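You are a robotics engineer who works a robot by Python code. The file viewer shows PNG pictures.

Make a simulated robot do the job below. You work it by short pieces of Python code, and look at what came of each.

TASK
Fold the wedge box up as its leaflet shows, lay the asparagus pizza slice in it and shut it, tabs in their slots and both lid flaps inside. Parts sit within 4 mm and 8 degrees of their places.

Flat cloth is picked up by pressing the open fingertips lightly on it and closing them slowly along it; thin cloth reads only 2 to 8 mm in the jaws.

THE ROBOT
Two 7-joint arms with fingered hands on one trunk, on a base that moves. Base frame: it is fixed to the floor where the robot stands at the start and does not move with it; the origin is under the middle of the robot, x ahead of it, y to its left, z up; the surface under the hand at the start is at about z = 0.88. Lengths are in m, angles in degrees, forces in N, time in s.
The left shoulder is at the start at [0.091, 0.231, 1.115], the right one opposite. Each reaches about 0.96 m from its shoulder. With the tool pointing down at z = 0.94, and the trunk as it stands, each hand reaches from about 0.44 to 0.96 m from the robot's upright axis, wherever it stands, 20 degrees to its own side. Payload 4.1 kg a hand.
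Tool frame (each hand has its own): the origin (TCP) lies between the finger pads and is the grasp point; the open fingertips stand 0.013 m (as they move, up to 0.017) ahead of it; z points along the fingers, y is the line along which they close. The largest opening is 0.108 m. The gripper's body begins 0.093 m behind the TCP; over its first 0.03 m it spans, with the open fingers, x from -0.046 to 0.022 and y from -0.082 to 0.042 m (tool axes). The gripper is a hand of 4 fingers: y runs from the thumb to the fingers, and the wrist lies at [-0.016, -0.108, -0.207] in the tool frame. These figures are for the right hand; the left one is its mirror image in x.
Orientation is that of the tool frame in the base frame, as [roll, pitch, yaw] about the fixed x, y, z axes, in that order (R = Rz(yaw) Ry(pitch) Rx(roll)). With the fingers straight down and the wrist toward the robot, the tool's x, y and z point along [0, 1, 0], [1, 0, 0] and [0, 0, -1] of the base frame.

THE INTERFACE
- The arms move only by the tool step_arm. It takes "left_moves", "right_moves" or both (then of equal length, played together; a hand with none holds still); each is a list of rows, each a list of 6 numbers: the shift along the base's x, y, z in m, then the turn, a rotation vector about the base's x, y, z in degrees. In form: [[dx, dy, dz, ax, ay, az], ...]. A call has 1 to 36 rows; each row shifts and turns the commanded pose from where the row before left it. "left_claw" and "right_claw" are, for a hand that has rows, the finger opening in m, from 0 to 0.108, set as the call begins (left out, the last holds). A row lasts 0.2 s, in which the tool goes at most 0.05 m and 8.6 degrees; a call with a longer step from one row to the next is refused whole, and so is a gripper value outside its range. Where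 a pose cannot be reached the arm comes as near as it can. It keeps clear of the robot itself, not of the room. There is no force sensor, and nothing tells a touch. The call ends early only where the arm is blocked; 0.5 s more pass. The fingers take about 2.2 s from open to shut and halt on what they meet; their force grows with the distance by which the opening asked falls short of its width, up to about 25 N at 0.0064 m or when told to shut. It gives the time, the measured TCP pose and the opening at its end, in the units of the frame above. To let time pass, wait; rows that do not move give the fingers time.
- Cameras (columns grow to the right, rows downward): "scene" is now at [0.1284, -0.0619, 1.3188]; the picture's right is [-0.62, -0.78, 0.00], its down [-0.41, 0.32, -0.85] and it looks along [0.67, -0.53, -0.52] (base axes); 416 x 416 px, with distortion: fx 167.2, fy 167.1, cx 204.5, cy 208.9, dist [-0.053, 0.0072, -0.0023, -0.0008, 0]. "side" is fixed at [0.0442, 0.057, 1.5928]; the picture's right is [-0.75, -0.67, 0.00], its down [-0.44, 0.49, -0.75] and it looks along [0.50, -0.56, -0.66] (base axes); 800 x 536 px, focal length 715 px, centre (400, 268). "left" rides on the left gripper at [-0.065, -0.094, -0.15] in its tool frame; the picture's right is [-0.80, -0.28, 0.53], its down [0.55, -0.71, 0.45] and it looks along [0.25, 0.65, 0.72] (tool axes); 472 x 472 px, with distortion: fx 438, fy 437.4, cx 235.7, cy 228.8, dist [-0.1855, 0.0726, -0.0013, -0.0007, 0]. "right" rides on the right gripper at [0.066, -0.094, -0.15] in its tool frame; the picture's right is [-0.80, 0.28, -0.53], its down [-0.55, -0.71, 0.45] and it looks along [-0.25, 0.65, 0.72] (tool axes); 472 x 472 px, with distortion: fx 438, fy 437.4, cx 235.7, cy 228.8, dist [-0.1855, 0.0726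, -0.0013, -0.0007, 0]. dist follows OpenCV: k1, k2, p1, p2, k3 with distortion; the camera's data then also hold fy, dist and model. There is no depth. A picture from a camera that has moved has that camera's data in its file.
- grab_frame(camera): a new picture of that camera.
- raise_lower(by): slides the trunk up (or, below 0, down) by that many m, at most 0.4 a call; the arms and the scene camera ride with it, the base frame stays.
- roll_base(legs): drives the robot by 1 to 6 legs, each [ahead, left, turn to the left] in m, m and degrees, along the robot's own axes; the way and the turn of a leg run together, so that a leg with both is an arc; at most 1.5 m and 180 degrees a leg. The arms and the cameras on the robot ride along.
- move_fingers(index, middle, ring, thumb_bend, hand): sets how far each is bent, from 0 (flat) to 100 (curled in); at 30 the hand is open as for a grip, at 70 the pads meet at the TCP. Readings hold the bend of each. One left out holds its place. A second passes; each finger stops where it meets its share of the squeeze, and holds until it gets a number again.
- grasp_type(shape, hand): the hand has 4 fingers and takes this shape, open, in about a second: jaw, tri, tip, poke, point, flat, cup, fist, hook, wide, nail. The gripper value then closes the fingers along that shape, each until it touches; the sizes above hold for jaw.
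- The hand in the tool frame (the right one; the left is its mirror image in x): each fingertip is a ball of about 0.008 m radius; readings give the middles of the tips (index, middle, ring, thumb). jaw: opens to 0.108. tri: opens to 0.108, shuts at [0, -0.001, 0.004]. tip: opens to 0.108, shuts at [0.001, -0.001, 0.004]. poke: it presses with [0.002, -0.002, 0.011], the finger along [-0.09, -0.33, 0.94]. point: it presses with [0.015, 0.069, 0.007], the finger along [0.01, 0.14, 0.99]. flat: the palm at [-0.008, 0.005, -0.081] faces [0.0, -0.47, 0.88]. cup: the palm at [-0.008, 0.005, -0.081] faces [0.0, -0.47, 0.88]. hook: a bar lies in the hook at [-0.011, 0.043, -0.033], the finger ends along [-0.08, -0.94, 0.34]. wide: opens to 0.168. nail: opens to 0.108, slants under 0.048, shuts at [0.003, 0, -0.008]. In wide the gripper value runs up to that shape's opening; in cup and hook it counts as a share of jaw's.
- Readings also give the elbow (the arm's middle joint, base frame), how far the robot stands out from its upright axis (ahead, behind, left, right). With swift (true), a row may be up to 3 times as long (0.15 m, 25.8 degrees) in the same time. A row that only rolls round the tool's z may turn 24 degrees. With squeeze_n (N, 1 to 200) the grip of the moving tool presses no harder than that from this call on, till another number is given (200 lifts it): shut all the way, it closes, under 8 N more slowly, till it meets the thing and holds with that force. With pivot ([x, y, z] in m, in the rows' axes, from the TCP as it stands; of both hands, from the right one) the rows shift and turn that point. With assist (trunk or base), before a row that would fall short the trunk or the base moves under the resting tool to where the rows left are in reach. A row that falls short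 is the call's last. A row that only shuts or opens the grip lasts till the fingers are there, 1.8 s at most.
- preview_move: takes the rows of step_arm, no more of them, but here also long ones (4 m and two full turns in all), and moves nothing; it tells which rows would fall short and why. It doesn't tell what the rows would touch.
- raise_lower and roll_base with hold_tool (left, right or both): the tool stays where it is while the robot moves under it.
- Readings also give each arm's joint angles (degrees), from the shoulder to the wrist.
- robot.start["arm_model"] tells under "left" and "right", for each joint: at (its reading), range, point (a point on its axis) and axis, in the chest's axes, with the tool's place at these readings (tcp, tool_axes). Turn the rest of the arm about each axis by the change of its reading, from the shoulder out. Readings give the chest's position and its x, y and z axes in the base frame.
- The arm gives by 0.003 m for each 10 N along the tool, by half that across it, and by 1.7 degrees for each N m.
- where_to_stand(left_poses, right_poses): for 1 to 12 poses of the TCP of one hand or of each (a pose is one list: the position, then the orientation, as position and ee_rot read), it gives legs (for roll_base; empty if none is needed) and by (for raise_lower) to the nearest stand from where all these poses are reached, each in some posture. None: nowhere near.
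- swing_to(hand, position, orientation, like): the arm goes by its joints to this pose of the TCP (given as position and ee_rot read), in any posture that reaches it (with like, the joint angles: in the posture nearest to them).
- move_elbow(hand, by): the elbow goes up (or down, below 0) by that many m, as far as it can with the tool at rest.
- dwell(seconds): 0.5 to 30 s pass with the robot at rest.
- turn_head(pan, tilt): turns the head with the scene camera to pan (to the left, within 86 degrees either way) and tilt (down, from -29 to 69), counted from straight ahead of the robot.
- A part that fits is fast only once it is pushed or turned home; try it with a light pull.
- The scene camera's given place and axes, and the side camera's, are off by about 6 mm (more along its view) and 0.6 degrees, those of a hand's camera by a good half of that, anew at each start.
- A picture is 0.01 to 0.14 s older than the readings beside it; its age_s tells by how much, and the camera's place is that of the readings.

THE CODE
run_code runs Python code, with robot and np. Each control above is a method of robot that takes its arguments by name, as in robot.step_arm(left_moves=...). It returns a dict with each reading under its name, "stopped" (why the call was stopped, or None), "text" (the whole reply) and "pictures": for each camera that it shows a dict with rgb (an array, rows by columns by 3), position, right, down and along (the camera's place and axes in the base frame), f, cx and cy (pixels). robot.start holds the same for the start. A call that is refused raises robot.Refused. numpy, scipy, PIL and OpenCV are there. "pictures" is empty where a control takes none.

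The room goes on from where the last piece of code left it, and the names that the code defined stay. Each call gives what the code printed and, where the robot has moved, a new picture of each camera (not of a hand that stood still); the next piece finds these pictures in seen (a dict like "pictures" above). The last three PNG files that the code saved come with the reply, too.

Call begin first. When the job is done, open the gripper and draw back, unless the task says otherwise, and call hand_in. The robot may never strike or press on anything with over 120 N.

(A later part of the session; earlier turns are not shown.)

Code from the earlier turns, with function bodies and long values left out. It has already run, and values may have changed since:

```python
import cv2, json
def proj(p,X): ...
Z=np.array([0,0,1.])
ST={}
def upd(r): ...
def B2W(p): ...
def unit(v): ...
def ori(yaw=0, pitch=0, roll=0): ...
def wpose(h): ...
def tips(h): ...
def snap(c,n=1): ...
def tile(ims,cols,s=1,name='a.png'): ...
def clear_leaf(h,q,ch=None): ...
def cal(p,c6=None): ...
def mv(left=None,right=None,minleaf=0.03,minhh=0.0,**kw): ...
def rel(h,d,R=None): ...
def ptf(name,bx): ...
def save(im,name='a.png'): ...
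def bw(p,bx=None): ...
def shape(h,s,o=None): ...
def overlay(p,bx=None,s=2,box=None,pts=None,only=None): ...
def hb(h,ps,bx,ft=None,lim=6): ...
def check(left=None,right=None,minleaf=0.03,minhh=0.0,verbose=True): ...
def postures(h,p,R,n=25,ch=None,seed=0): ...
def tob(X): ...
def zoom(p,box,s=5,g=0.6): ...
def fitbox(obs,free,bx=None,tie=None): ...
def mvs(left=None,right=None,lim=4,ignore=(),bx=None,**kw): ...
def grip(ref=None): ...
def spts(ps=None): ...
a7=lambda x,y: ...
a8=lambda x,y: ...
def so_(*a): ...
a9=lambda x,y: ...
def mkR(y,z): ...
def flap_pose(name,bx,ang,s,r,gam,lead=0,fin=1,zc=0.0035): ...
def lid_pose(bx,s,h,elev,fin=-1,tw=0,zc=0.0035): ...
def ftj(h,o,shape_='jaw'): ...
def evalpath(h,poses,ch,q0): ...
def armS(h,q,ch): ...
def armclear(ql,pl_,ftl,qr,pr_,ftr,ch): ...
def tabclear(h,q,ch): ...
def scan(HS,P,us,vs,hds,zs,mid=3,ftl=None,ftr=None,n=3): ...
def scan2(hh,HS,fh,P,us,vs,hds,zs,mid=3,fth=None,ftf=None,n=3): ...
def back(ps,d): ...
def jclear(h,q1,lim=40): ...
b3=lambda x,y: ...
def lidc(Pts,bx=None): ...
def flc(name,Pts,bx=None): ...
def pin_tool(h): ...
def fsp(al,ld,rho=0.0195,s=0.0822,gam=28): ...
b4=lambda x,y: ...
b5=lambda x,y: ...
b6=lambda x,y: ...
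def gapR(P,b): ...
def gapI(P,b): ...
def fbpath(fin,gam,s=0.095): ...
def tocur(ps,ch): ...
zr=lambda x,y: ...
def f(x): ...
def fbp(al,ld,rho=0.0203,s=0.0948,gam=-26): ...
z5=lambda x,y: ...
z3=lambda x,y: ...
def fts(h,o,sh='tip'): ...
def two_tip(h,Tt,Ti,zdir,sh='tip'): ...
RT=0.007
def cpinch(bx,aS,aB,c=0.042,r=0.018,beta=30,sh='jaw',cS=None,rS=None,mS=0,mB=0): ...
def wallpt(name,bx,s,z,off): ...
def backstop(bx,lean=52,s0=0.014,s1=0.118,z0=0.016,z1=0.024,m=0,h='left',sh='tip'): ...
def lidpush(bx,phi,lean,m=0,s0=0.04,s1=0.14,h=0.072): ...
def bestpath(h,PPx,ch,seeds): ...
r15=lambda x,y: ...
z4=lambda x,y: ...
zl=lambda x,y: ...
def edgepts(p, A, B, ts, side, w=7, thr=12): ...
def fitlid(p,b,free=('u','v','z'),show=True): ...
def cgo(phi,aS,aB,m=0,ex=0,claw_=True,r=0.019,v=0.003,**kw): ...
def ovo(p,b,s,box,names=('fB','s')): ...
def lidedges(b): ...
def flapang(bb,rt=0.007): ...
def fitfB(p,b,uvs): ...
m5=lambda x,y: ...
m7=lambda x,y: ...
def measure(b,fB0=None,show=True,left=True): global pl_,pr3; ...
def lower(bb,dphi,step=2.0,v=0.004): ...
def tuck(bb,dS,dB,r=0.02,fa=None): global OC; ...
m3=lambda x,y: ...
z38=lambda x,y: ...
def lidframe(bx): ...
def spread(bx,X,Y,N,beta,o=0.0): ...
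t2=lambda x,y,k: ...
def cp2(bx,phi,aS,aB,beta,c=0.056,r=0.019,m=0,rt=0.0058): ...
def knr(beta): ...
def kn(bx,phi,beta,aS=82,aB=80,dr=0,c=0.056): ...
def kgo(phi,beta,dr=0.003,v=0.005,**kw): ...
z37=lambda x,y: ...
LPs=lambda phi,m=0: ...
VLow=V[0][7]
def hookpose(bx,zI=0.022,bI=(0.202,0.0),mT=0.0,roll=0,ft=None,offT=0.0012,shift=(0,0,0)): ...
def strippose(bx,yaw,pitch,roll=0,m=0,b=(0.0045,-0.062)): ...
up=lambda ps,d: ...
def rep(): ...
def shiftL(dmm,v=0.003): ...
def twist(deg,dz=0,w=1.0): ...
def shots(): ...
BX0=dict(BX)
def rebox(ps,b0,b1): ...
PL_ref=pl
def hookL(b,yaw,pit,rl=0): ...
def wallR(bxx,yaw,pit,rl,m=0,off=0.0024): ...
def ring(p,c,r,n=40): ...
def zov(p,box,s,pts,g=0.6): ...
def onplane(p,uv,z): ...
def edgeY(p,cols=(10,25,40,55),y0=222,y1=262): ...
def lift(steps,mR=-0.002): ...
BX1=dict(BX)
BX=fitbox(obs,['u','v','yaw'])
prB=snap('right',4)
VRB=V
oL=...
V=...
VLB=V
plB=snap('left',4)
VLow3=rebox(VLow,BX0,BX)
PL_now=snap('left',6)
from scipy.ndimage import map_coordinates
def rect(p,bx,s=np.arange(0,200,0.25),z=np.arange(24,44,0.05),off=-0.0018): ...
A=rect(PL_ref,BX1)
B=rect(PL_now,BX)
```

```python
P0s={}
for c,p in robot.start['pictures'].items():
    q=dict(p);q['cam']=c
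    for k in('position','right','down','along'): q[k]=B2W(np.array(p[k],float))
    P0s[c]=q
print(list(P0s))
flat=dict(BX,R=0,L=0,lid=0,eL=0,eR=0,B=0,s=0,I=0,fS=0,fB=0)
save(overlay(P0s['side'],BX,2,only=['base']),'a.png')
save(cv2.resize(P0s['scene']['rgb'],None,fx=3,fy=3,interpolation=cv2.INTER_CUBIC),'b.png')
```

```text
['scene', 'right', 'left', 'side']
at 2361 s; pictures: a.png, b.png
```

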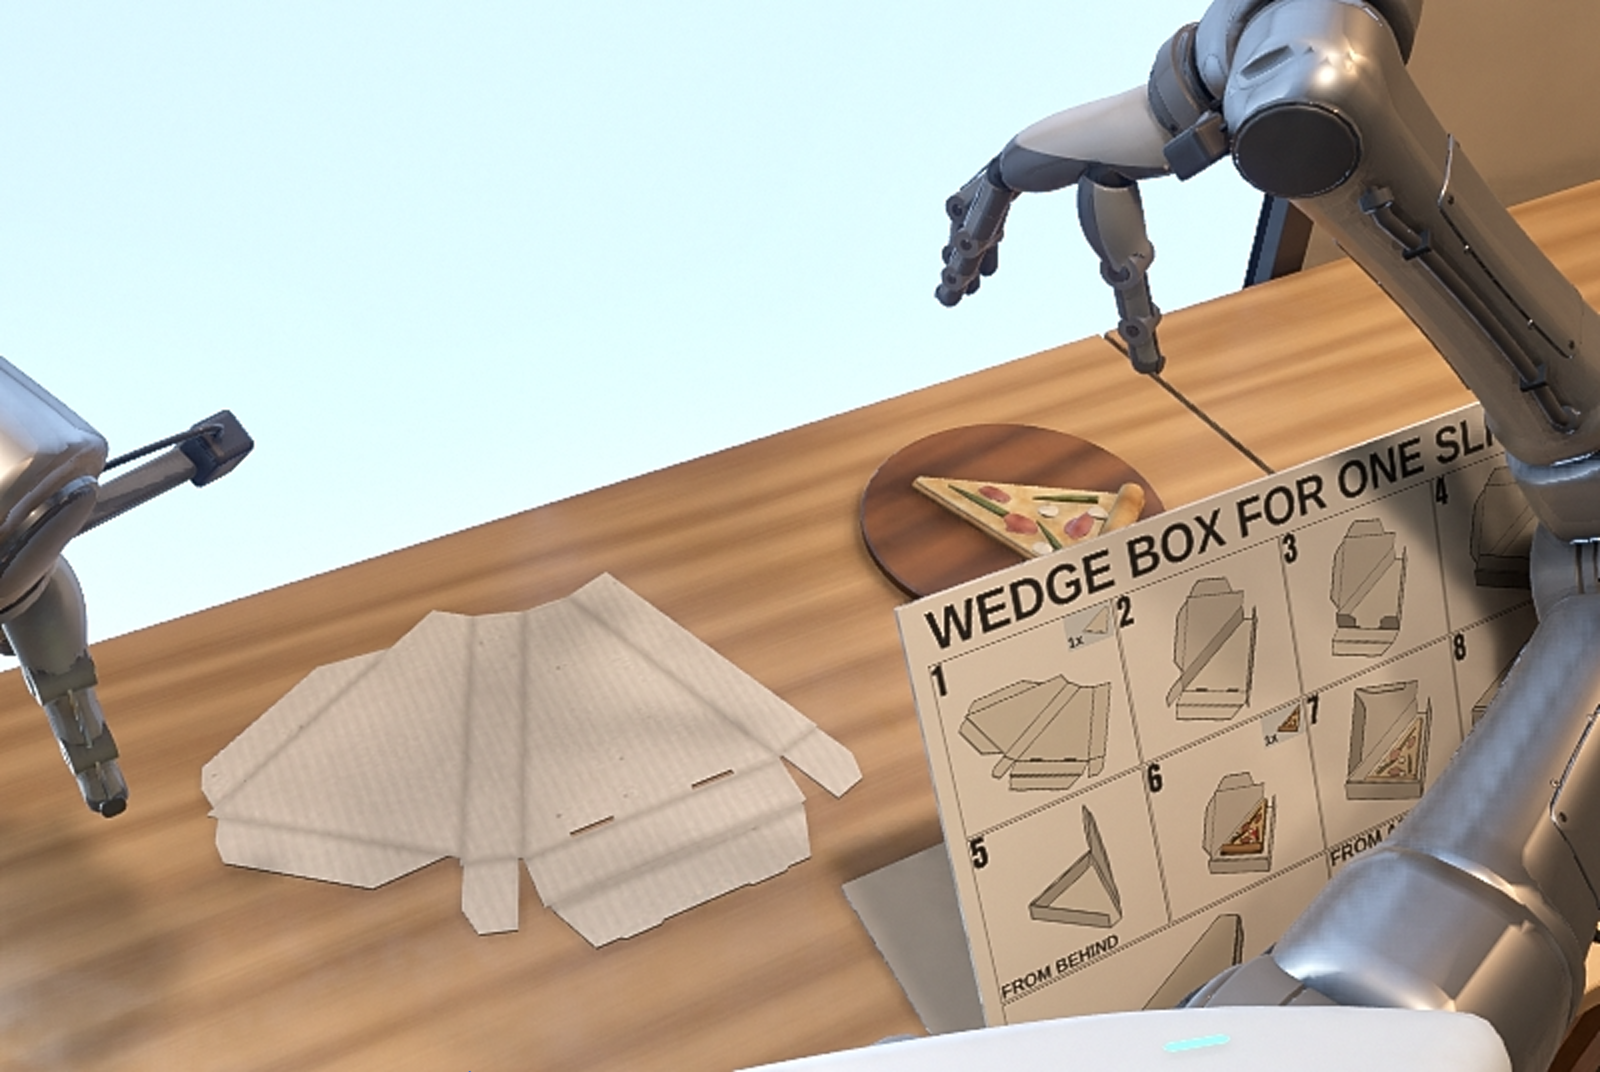

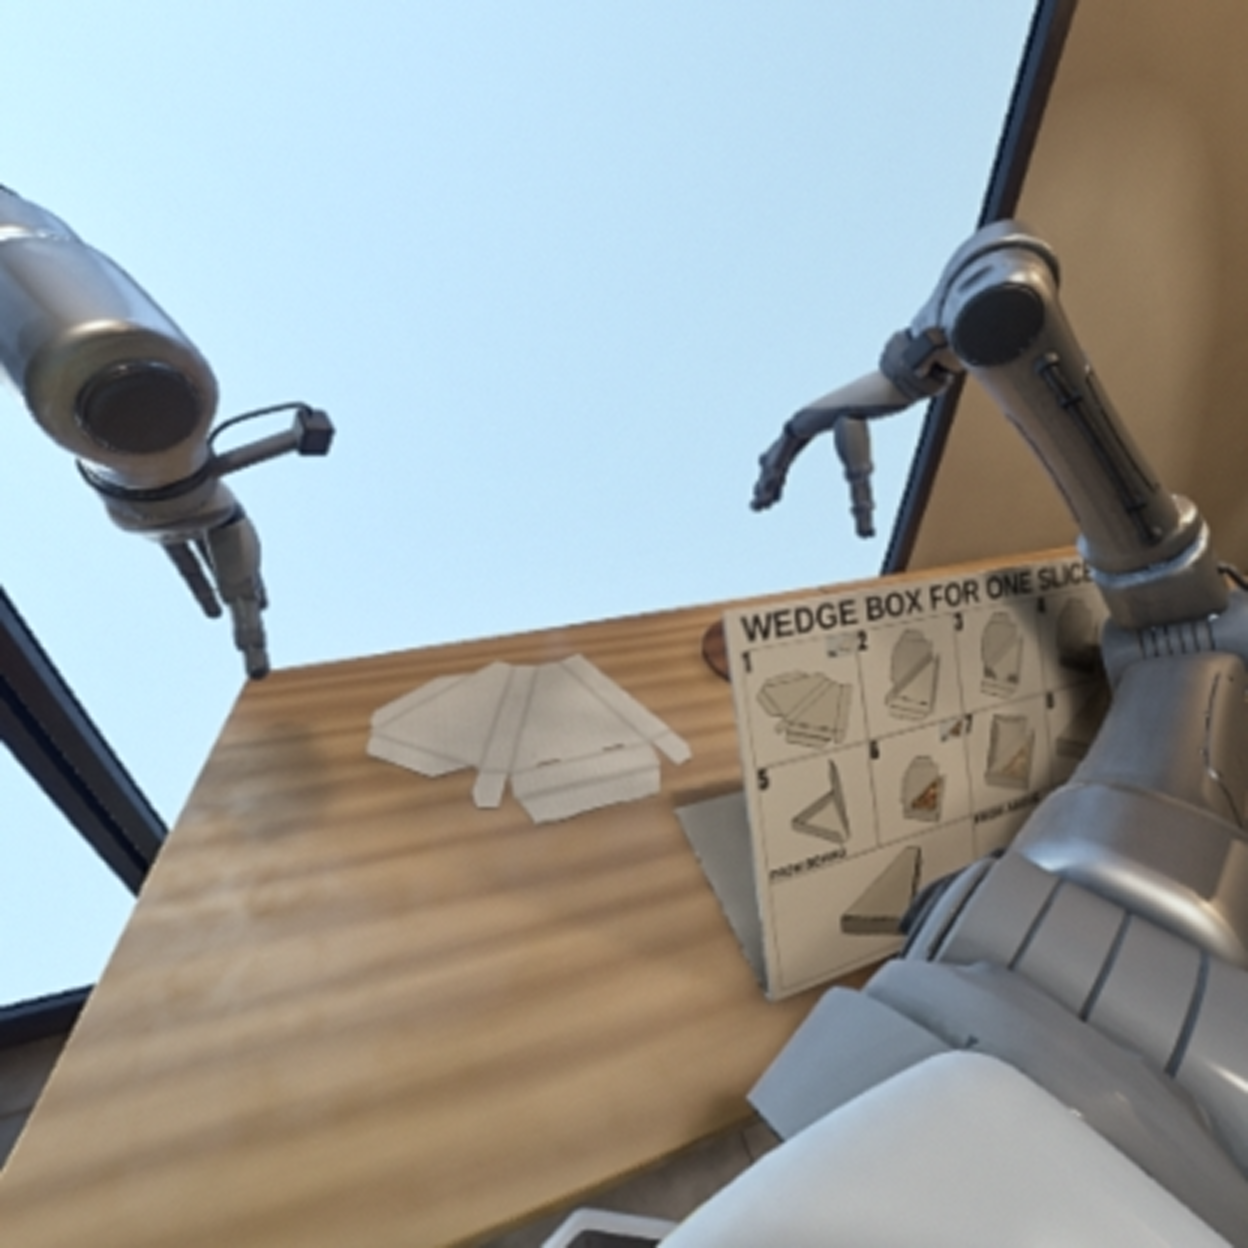

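```python
ps_=P0s['side']
Bs=fitbox([(ps_,'base',0,(523/2,858/2)),(ps_,'base',1,(781/2,756/2)),(ps_,'base',2,(572/2,597/2)),(ps_,'base',3,(524/2,612/2))],['u','v','yaw'],dict(BX,u=0.55,v=-0.09))
def pushpose(bx,gap=0.0,lean=45,half=0.045,z=0.018,sh='tip'):
    Tt=bw([-RT-0.001-gap,half,z],bx);Ti=bw([-RT-0.001-gap,-half,z],bx);f=unit(bw([1,0,0],bx)-bw([0,0,0],bx))
    return two_tip('left',Tt,Ti,-Z*np.cos(np.radians(lean))+f*np.sin(np.radians(lean)),sh)
for lean in(25,40,55):
    ps,o=pushpose(BX,0,lean);print(lean,round(o,3),hb('left',ps,BX,fts('left',o),lim=8))
    for b in(BX,Bs):
        ps,o=pushpose(b,0,lean)
        print('   ',[(q.round().astype(int).tolist(),round(clear_leaf('left',q),3)) for q in postures('left',*ps,n=6)])
print(ST['left_joint angles'])
```

```text
{'u': 0.5511, 'v': -0.1024, 'yaw': -0.3695} res [ 0.4  0.2  0.6  1.3 -1.5 -1.   0.4 -1. ]
25 0.074 {'eR': {'f0tip': 3, 'f0d': 5}, 'eL': {'ttip': 2, 'td': 5}, 'fB': {'ttip': 6, 'f0tip': 7}, 'B': {'f0tip': 0, 'ttip': 0, 'f0d': 2}, 'I': {'f0tip': 5, 'ttip': 5, 'f0d': 8}}
    [([80, 65, -96, 137, 28, -47, 40], np.float64(0.177)), ([90, 64, -90, 122, -124, 40, -160], np.float64(0.177)), ([50, 53, -40, 121, -122, 68, 172], np.float64(0.177)), ([109, 60, -132, 132, 3, -31, 76], np.float64(0.177))]
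    [([88, 20, -84, 38, 101, -37, -40], np.float64(0.089)), ([89, 15, -140, 14, 9, 39, 96], np.float64(0.134))]
40 0.074 {'eR': {'f0tip': 3, 'f0d': 6}, 'eL': {'ttip': 2, 'td': 6}, 'fB': {'ttip': 6, 'f0tip': 7}, 'B': {'f0tip': 0, 'ttip': 0, 'f0d': 3}, 'I': {'f0tip': 5, 'ttip': 5}}
    [([71, 61, -93, 140, 9, -61, 38], np.float64(0.179)), ([87, 61, -87, 132, -147, 55, -149], np.float64(0.179)), ([45, 50, -38, 130, -141, 72, 172], np.float64(0.179))]
    [([94, 27, -115, 59, 57, -12, 18], np.float64(0.127)), ([85, 25, -90, 34, -72, 24, 122], np.float64(0.126)), ([71, 21, -55, 56, 45, -42, -25], np.float64(0.102))]
55 0.074 {'eR': {'f0tip': 3, 'f0d': 7}, 'eL': {'ttip': 2, 'td': 7}, 'fB': {'ttip': 6, 'f0tip': 7}, 'B': {'f0tip': 0, 'ttip': 0, 'f0d': 4}, 'I': {'f0tip': 5, 'ttip': 5}}
    [([60, 56, -90, 140, -9, -72, 30], np.float64(0.181)), ([67, 57, -71, 139, -164, 72, -162], np.float64(0.181)), ([43, 49, -43, 137, -160, 74, 172], np.float64(0.181))]
    [([79, 29, -93, 62, 17, -25, 25], np.float64(0.12)), ([96, 25, -112, 47, -124, 12, -172], np.float64(0.12)), ([83, 28, -81, 47, -126, 21, 161], np.float64(0.12)), ([65, 21, -57, 62, 19, -36, -13], np.float64(0.114))]
[43.1, 55.9, -37.9, 97.4, -44.3, 35.5, 100.5]
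at 2361 s; pictures: none, as the robot has not moved
```

```python
mvs(right=(np.array([0.10,-0.13,1.08]),ori(15,20,5)),lim=10)
ps,o=pushpose(BX,0.008,35)
shape('left','tip',o);upd(robot.dwell(seconds=1.0));print(np.round(np.array(ST['left_fingertips'])*1000,1))
mvs(left=[up(ps,[-0.005,0,0.08]),ps],lim=4,minhh=0.02,v=0.015);upd(robot.dwell(seconds=0.6))
print(np.round(tob(tips('left'))*1000,1)[[0,3]])
pl=snap('left',2);save(overlay(pl,BX,2,only=['B','lid'],pts=tips('left')[[0,3]]),'a.png')
```

```text
right at [ 0.1015 -0.1277  1.0805] err mm [1.5 2.3 0.5] deg [-0.1 -0.2  0.1] bend [71.0, 93.0, 95.0, 100.0] elb [-0.34 -0.37  1.35] q [ 133   87 -140  140   21  -15   96]
[[  0.   45.    3.9]
 [  9.9  -3.8 -51.5]
 [ 26.7  -7.7 -60.3]
 [  4.9 -44.4   3.7]]
left at [0.216  0.0884 0.8982] err mm [ 3.   0.6 -0.8] deg [0.2 0.2 0.4] bend [42.0, 93.0, 95.0, 42.0] elb [0.14 0.49 0.9 ] q [  36   38  -23  129 -138   83  159]
[[-13.1 -44.4  17.7]
 [-13.5  45.1  16.9]]
at 2370 s; pictures: scene, right, left, side, a.png
```

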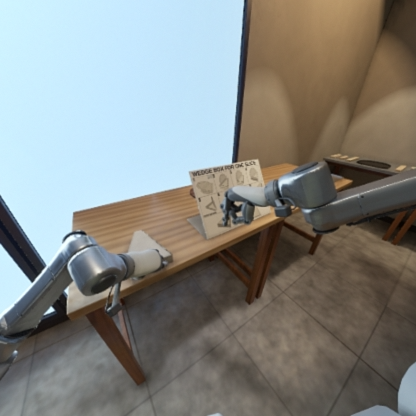

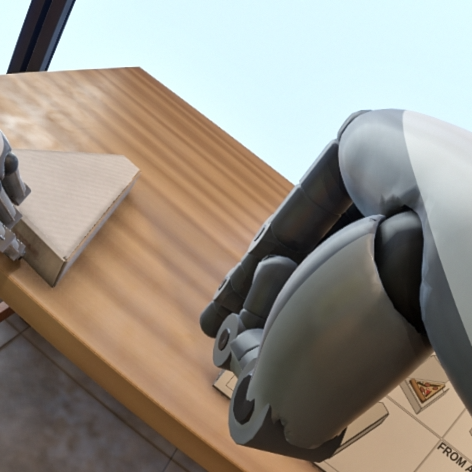

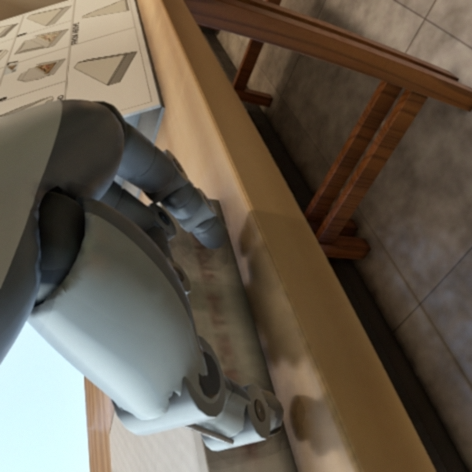

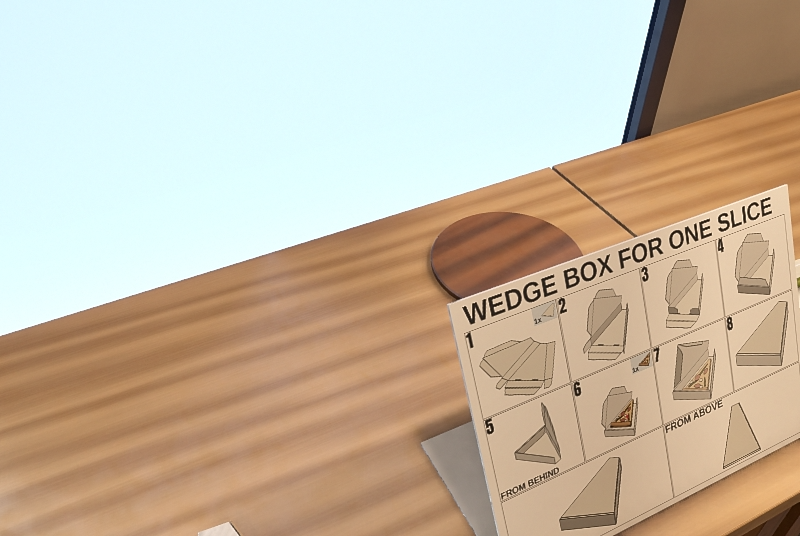

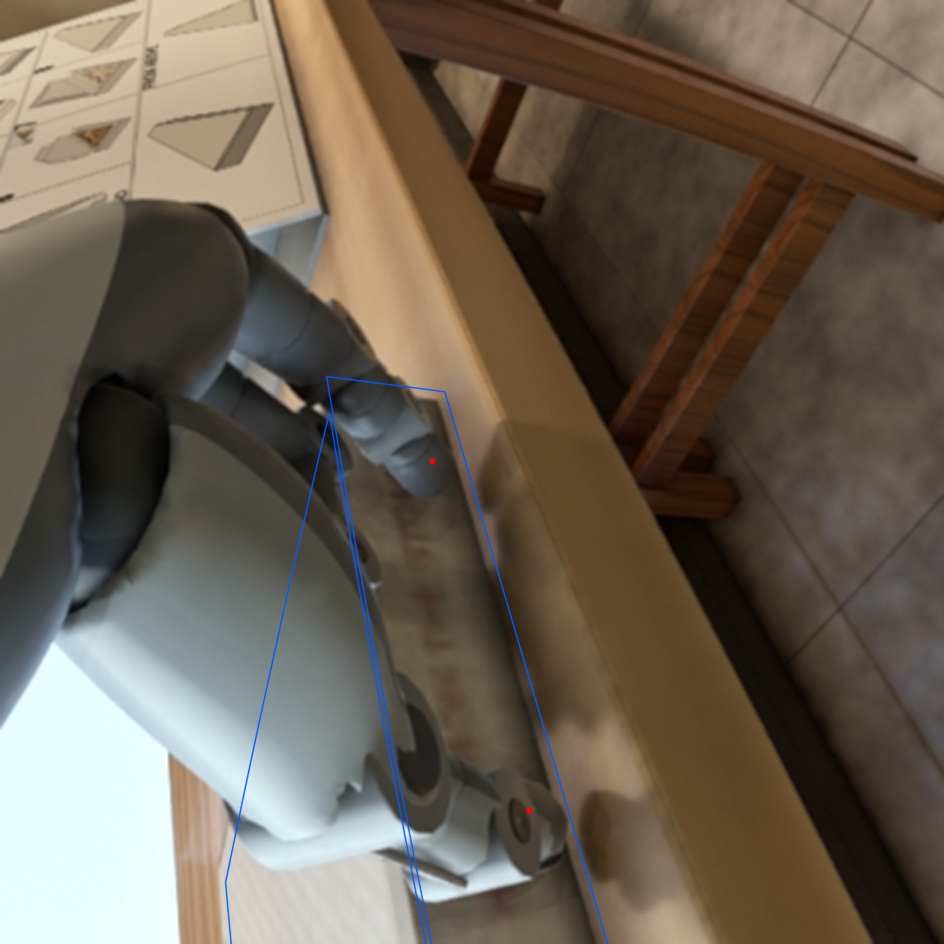

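```python
BXe=dict(BX)
PATH=[dict(BX,u=u,v=v,yaw=y) for u,v,y in[(0.233,0.086,-5),(0.27,0.078,-11),(0.31,0.060,-18),(0.35,0.036,-22),(0.42,-0.012,-24),(0.48,-0.055,-20),(0.535,-0.088,-12)]]
PP=[pushpose(b,0.0,35)[0] for b in PATH]
print(check(PP,None,0.03,0.02))
mv(left=PP[:4],v=0.008,w=2,minhh=0.02);upd(robot.dwell(seconds=0.6))
print(ST['left_bend'],np.round(np.array(ST['left_fingertips'])[[0,3]]*1000,1))
pl=snap('left',2);pr=snap('right',2)
tile([overlay(pl,PATH[3],2,only=['B','lid']),overlay(pr,PATH[3],2,only=['B','lid','R'])],2,1,'a.png')
```

```text
check ok leaf 0.109 hh 0.199 ik 0.0 {'left': [69, 18, -22, 34, -115, 52, 99]} 
True
left at [0.3425 0.0409 0.8995] err mm [3.9 0.4 0.5] deg [ 0.3 -0.   0.5] bend [42.0, 93.0, 95.0, 42.0] elb [0.17 0.47 0.93] q [  43   38  -23   96 -114   66  122]
[42.0, 93.0, 95.0, 42.0] [[  0.   45.    3.9]
 [  4.9 -44.4   3.7]]
at 2375 s; pictures: scene, left, side, a.png
```

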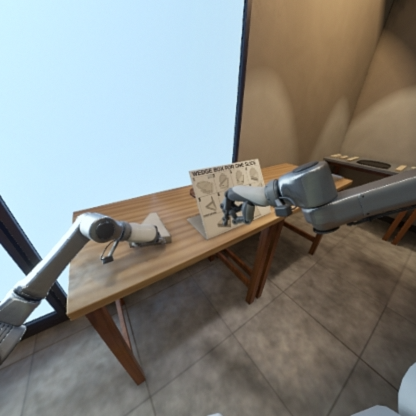

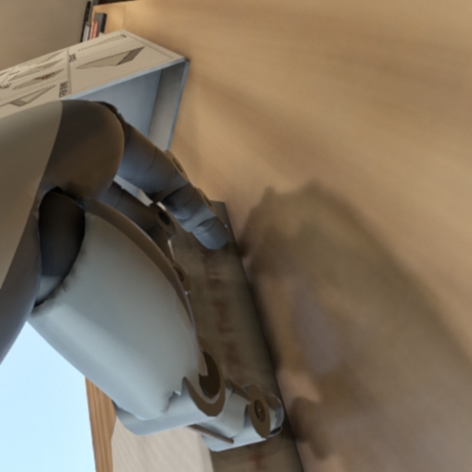

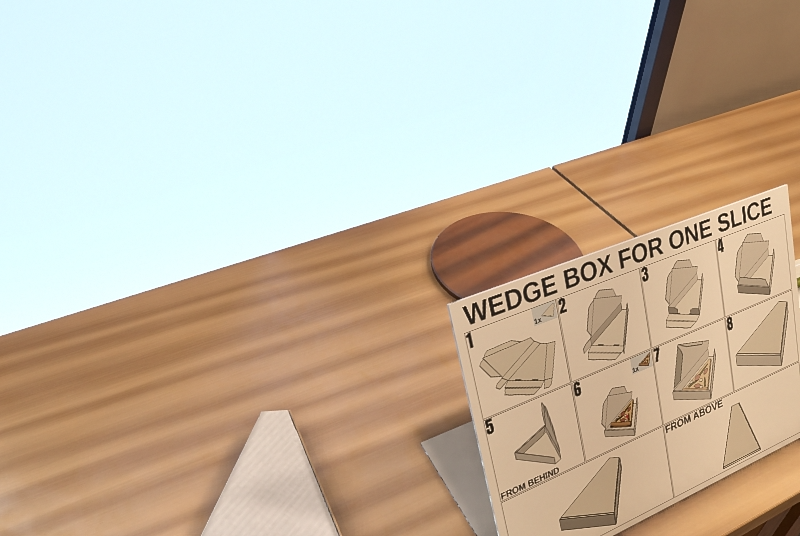

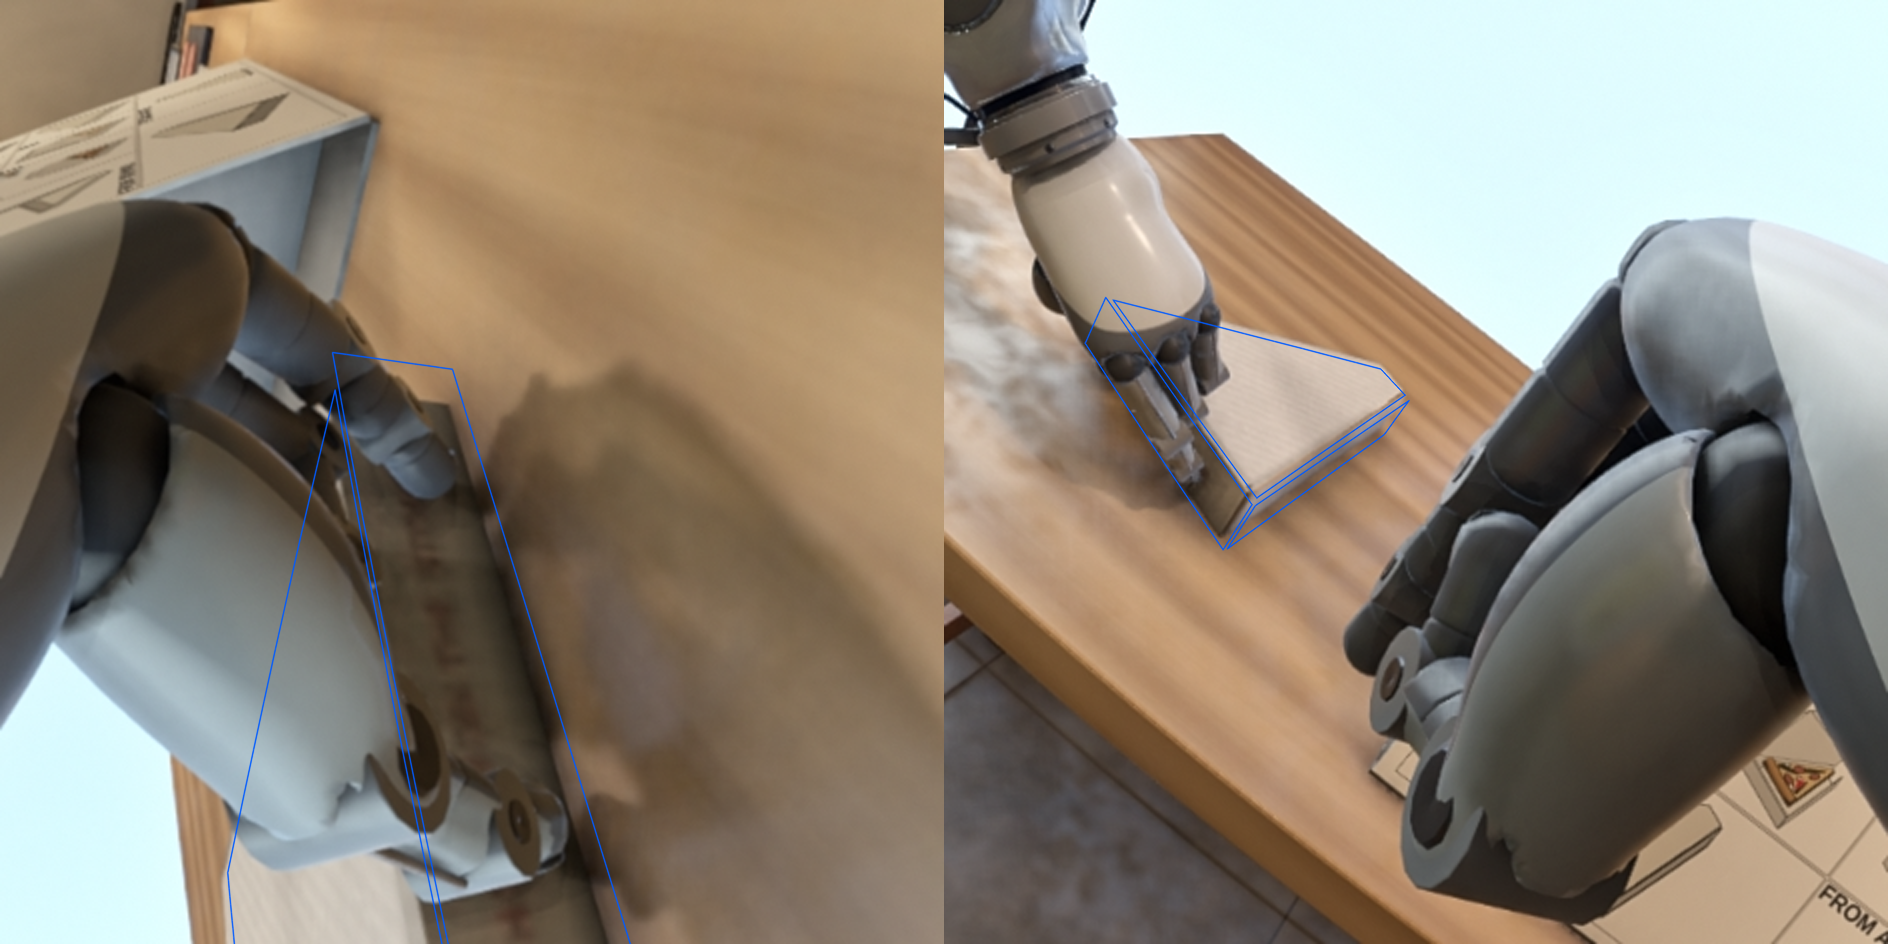

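```python
psd=snap('side',1)
foot=bw(onplane(psd,(421,441),0.0)/1000);print('foot corner',foot)
dmin=9
for i in range(3,len(PATH)-1):
    for t in np.linspace(0,1,10):
        b=dict(BX,**{k:PATH[i][k]*(1-t)+PATH[i+1][k]*t for k in('u','v','yaw')})
        for s in np.linspace(0,1,10):
            P=bw([0.204*s,-0.087+0.071*s,0],b);dmin=min(dmin,np.hypot(max(P[0]-foot[0],0),max(P[1]-foot[1],0)))
print('clear',dmin)
assert dmin>0.03
mv(left=PP[4:],v=0.008,w=2,minhh=0.02);upd(robot.dwell(seconds=0.6))
psd=snap('side',2);save(overlay(psd,PATH[-1],2,only=['B','lid','R']),'a.png')
```

```text
foot corner [ 0.4507 -0.1788  0.8796]
clear 0.03672151703886395
left at [ 0.5256 -0.0846  0.8993] err mm [2.6 1.  0.3] deg [-0.1 -0.1  0.3] bend [42.0, 93.0, 95.0, 42.0] elb [0.2  0.28 1.03] q [  68   20  -25   36 -114   52  100]
at 2383 s; pictures: scene, left, side, a.png
```

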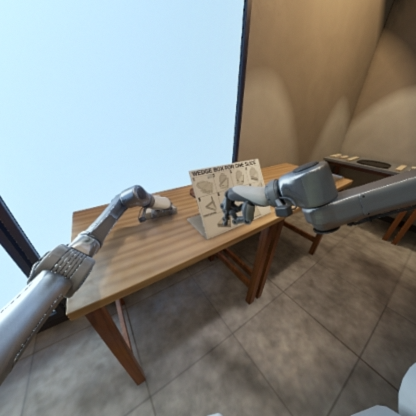

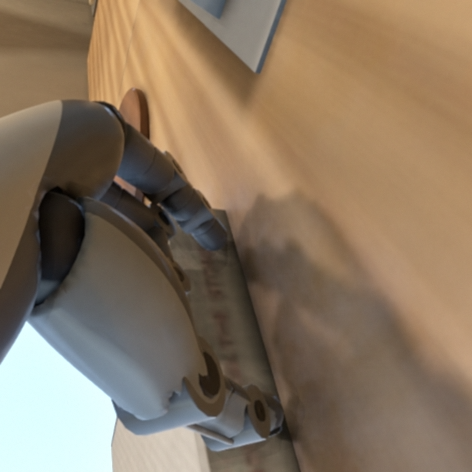

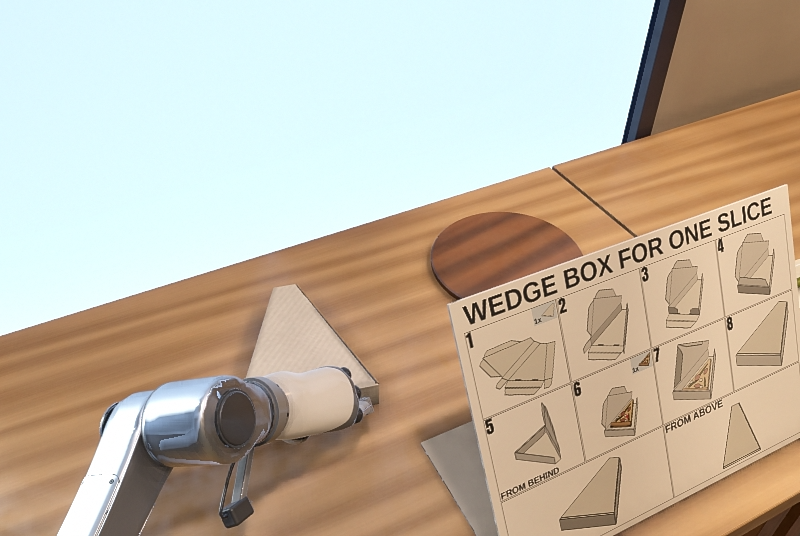

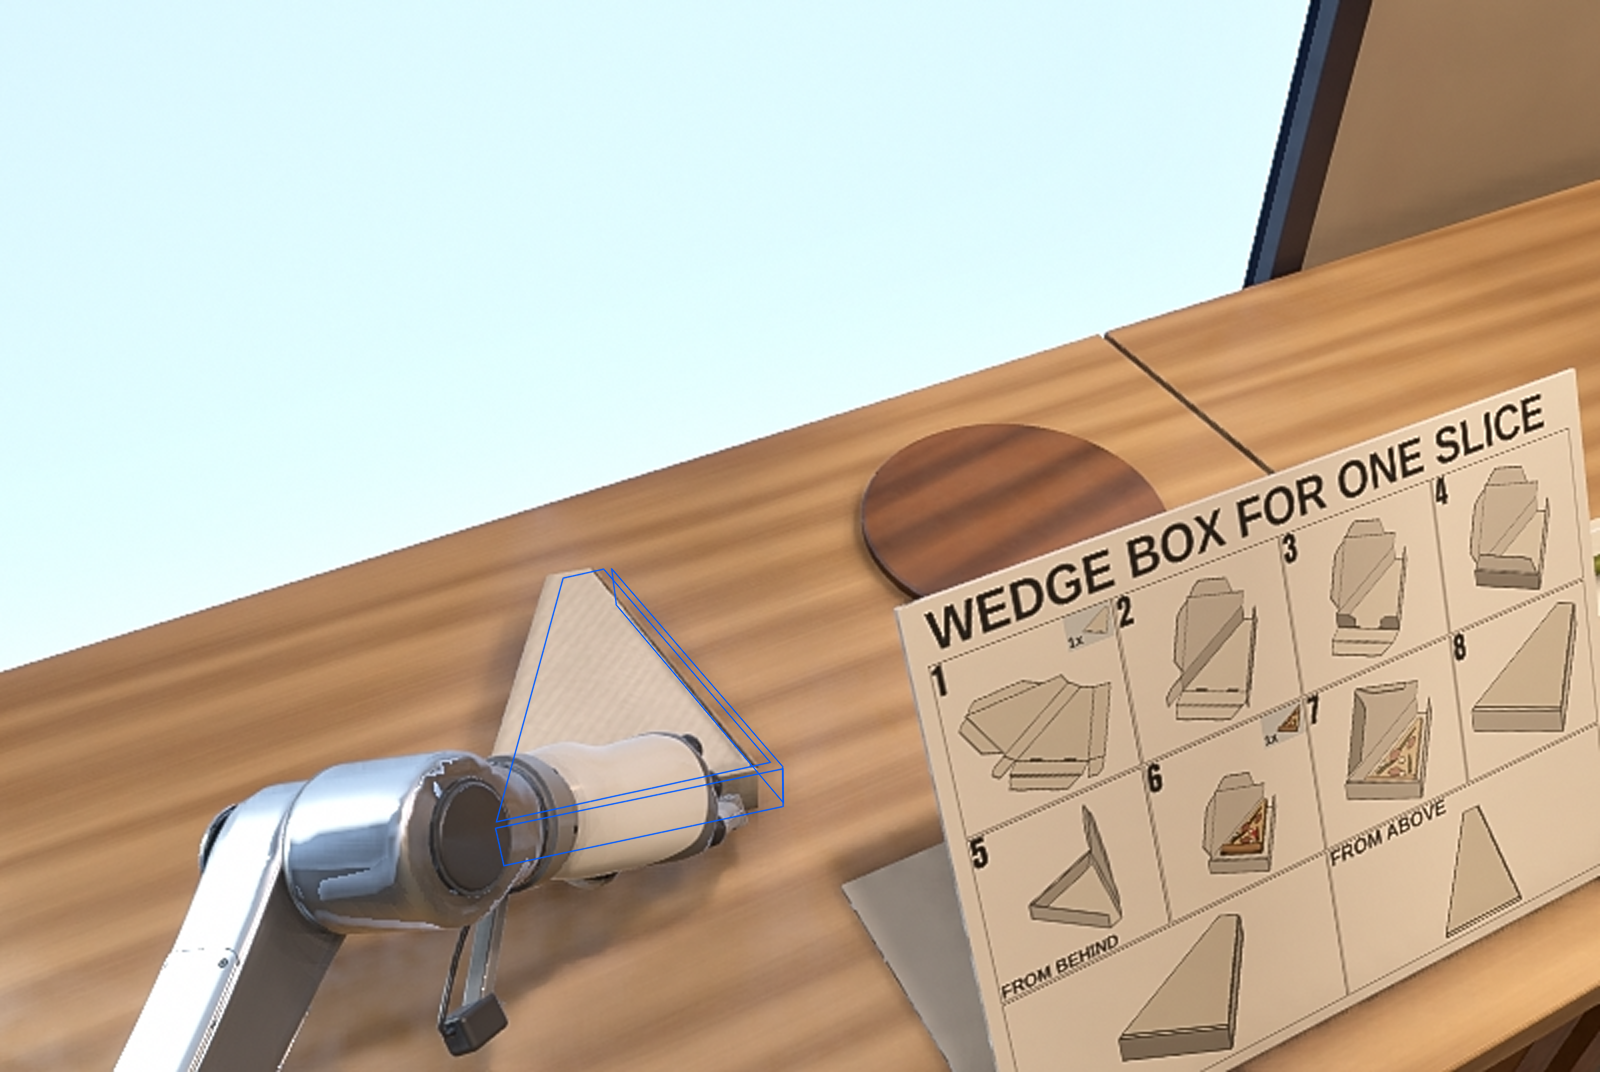

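```python
BX=dict(BX,u=0.539,v=-0.074,yaw=-12);RB=ptf('base',BX)[0]
p1=rel('left',RB@np.array([-0.03,0,0.003]));p2=up(p1,[-0.05,0.04,0.08]);p3=up(p1,[-0.20,0.22,0.16])
mv(left=[p1,p2,p3],v=0.02,minhh=0.03)
shape('left','jaw',0.10);shape('right','jaw',0.10)
upd(robot.dwell(seconds=3))
f0=snap('side',4);upd(robot.dwell(seconds=20));f1=snap('side',4)
print(ST['left_opening'],ST['right_opening'],wpose('left')[0],wpose('right')[0])
tile([zoom(f0,(220,265,410,445),5,0.9),zoom(f1,(220,265,410,445),5,0.9)],2,1,'a.png')
```

```text
left at [0.2962 0.1441 1.0626] err mm [2.6 3.5 0.6] deg [-0.1 -0.1  0.3] bend [42.0, 93.0, 95.0, 42.0] elb [0.19 0.54 1.03] q [  51   54  -13  114 -106   81  145]
0.1005 0.0993 [0.2973 0.1424 1.0621] [ 0.1014 -0.1293  1.0791]
at 2416 s; pictures: scene, right, left, side, a.png
```

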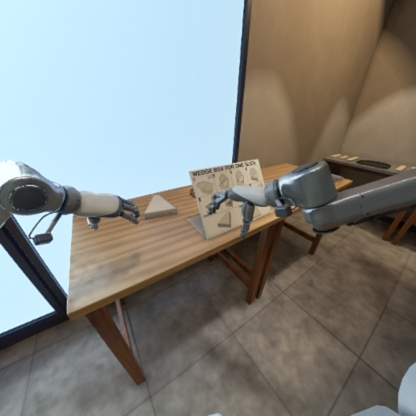

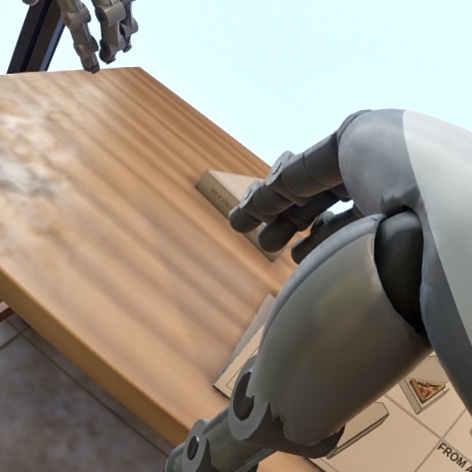

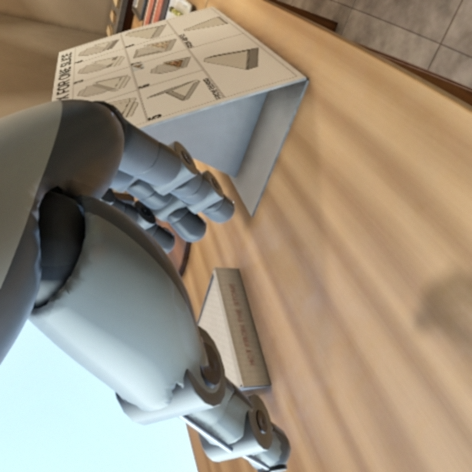

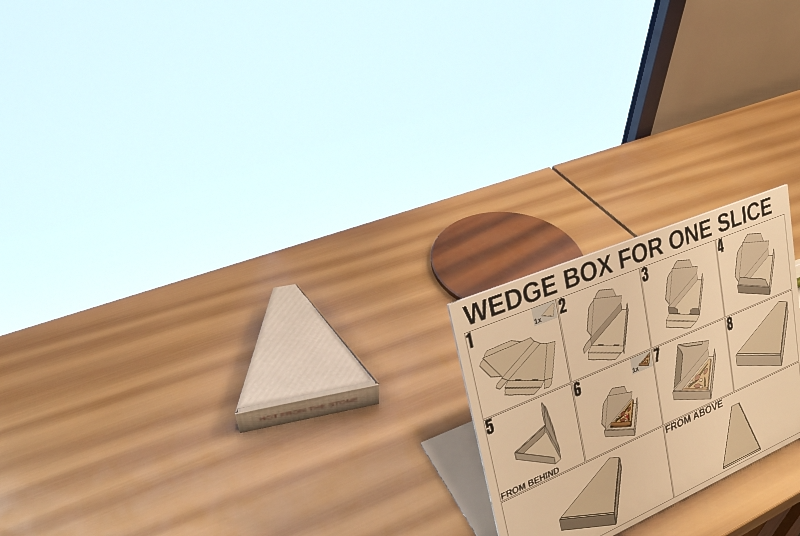

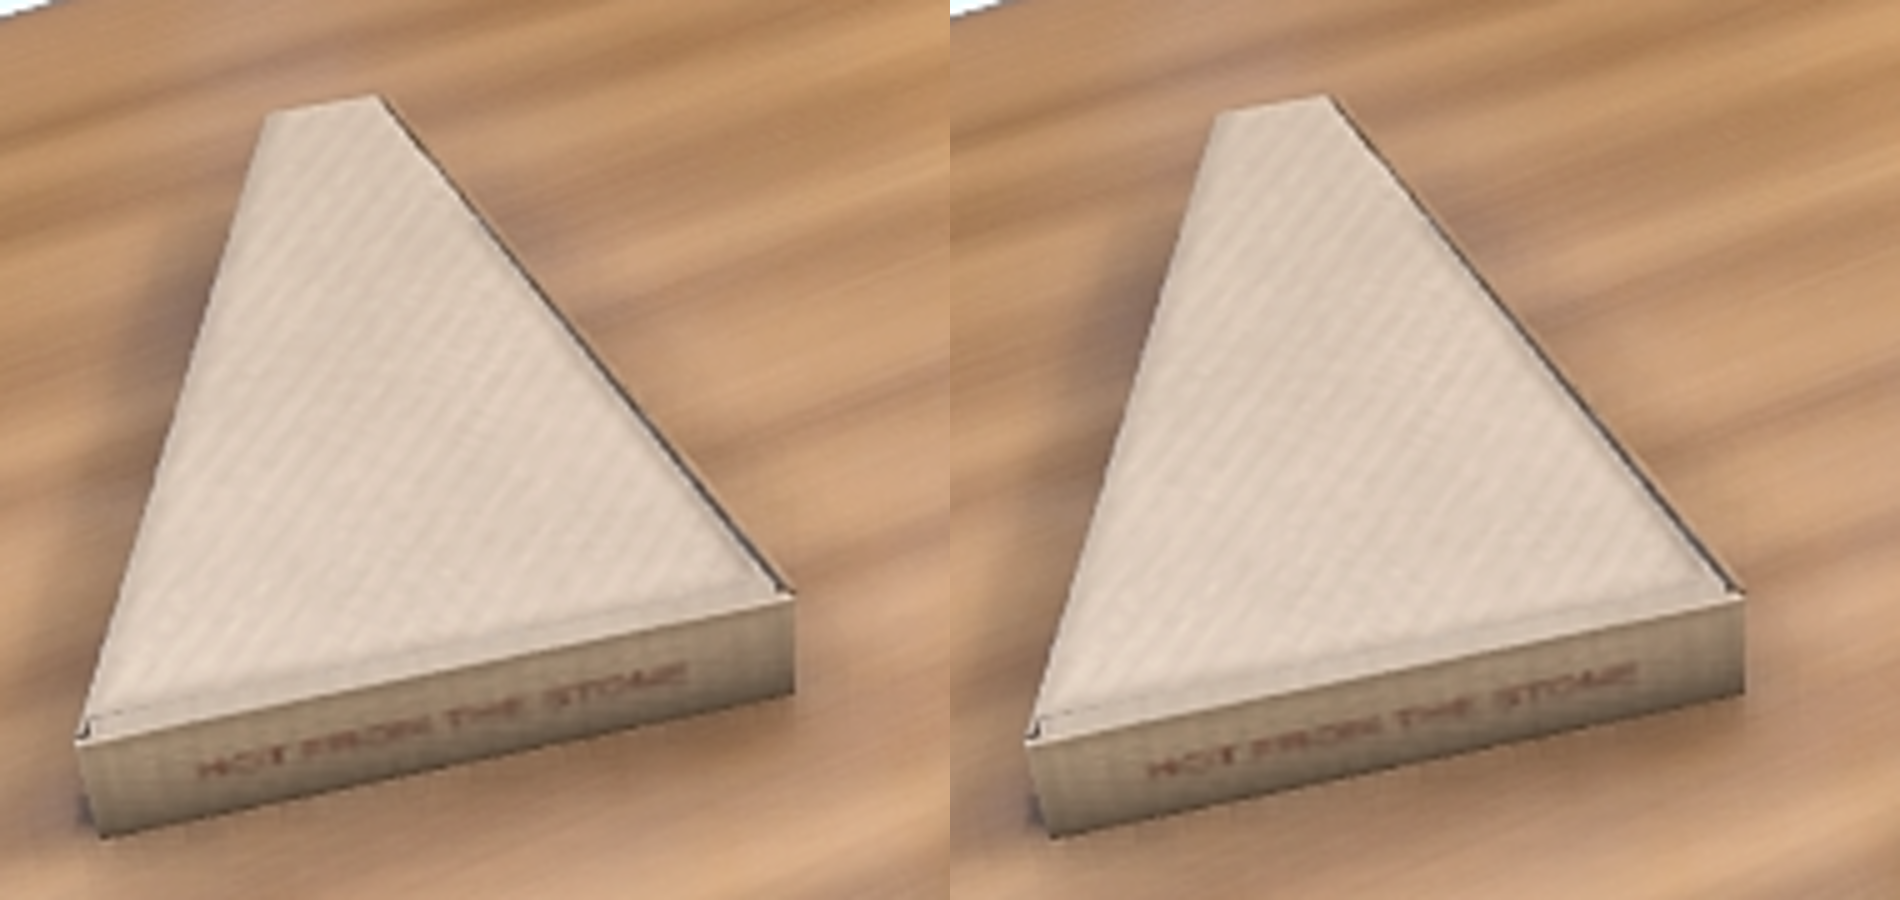

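Request:
hand_in()

```text
Handed in.
```

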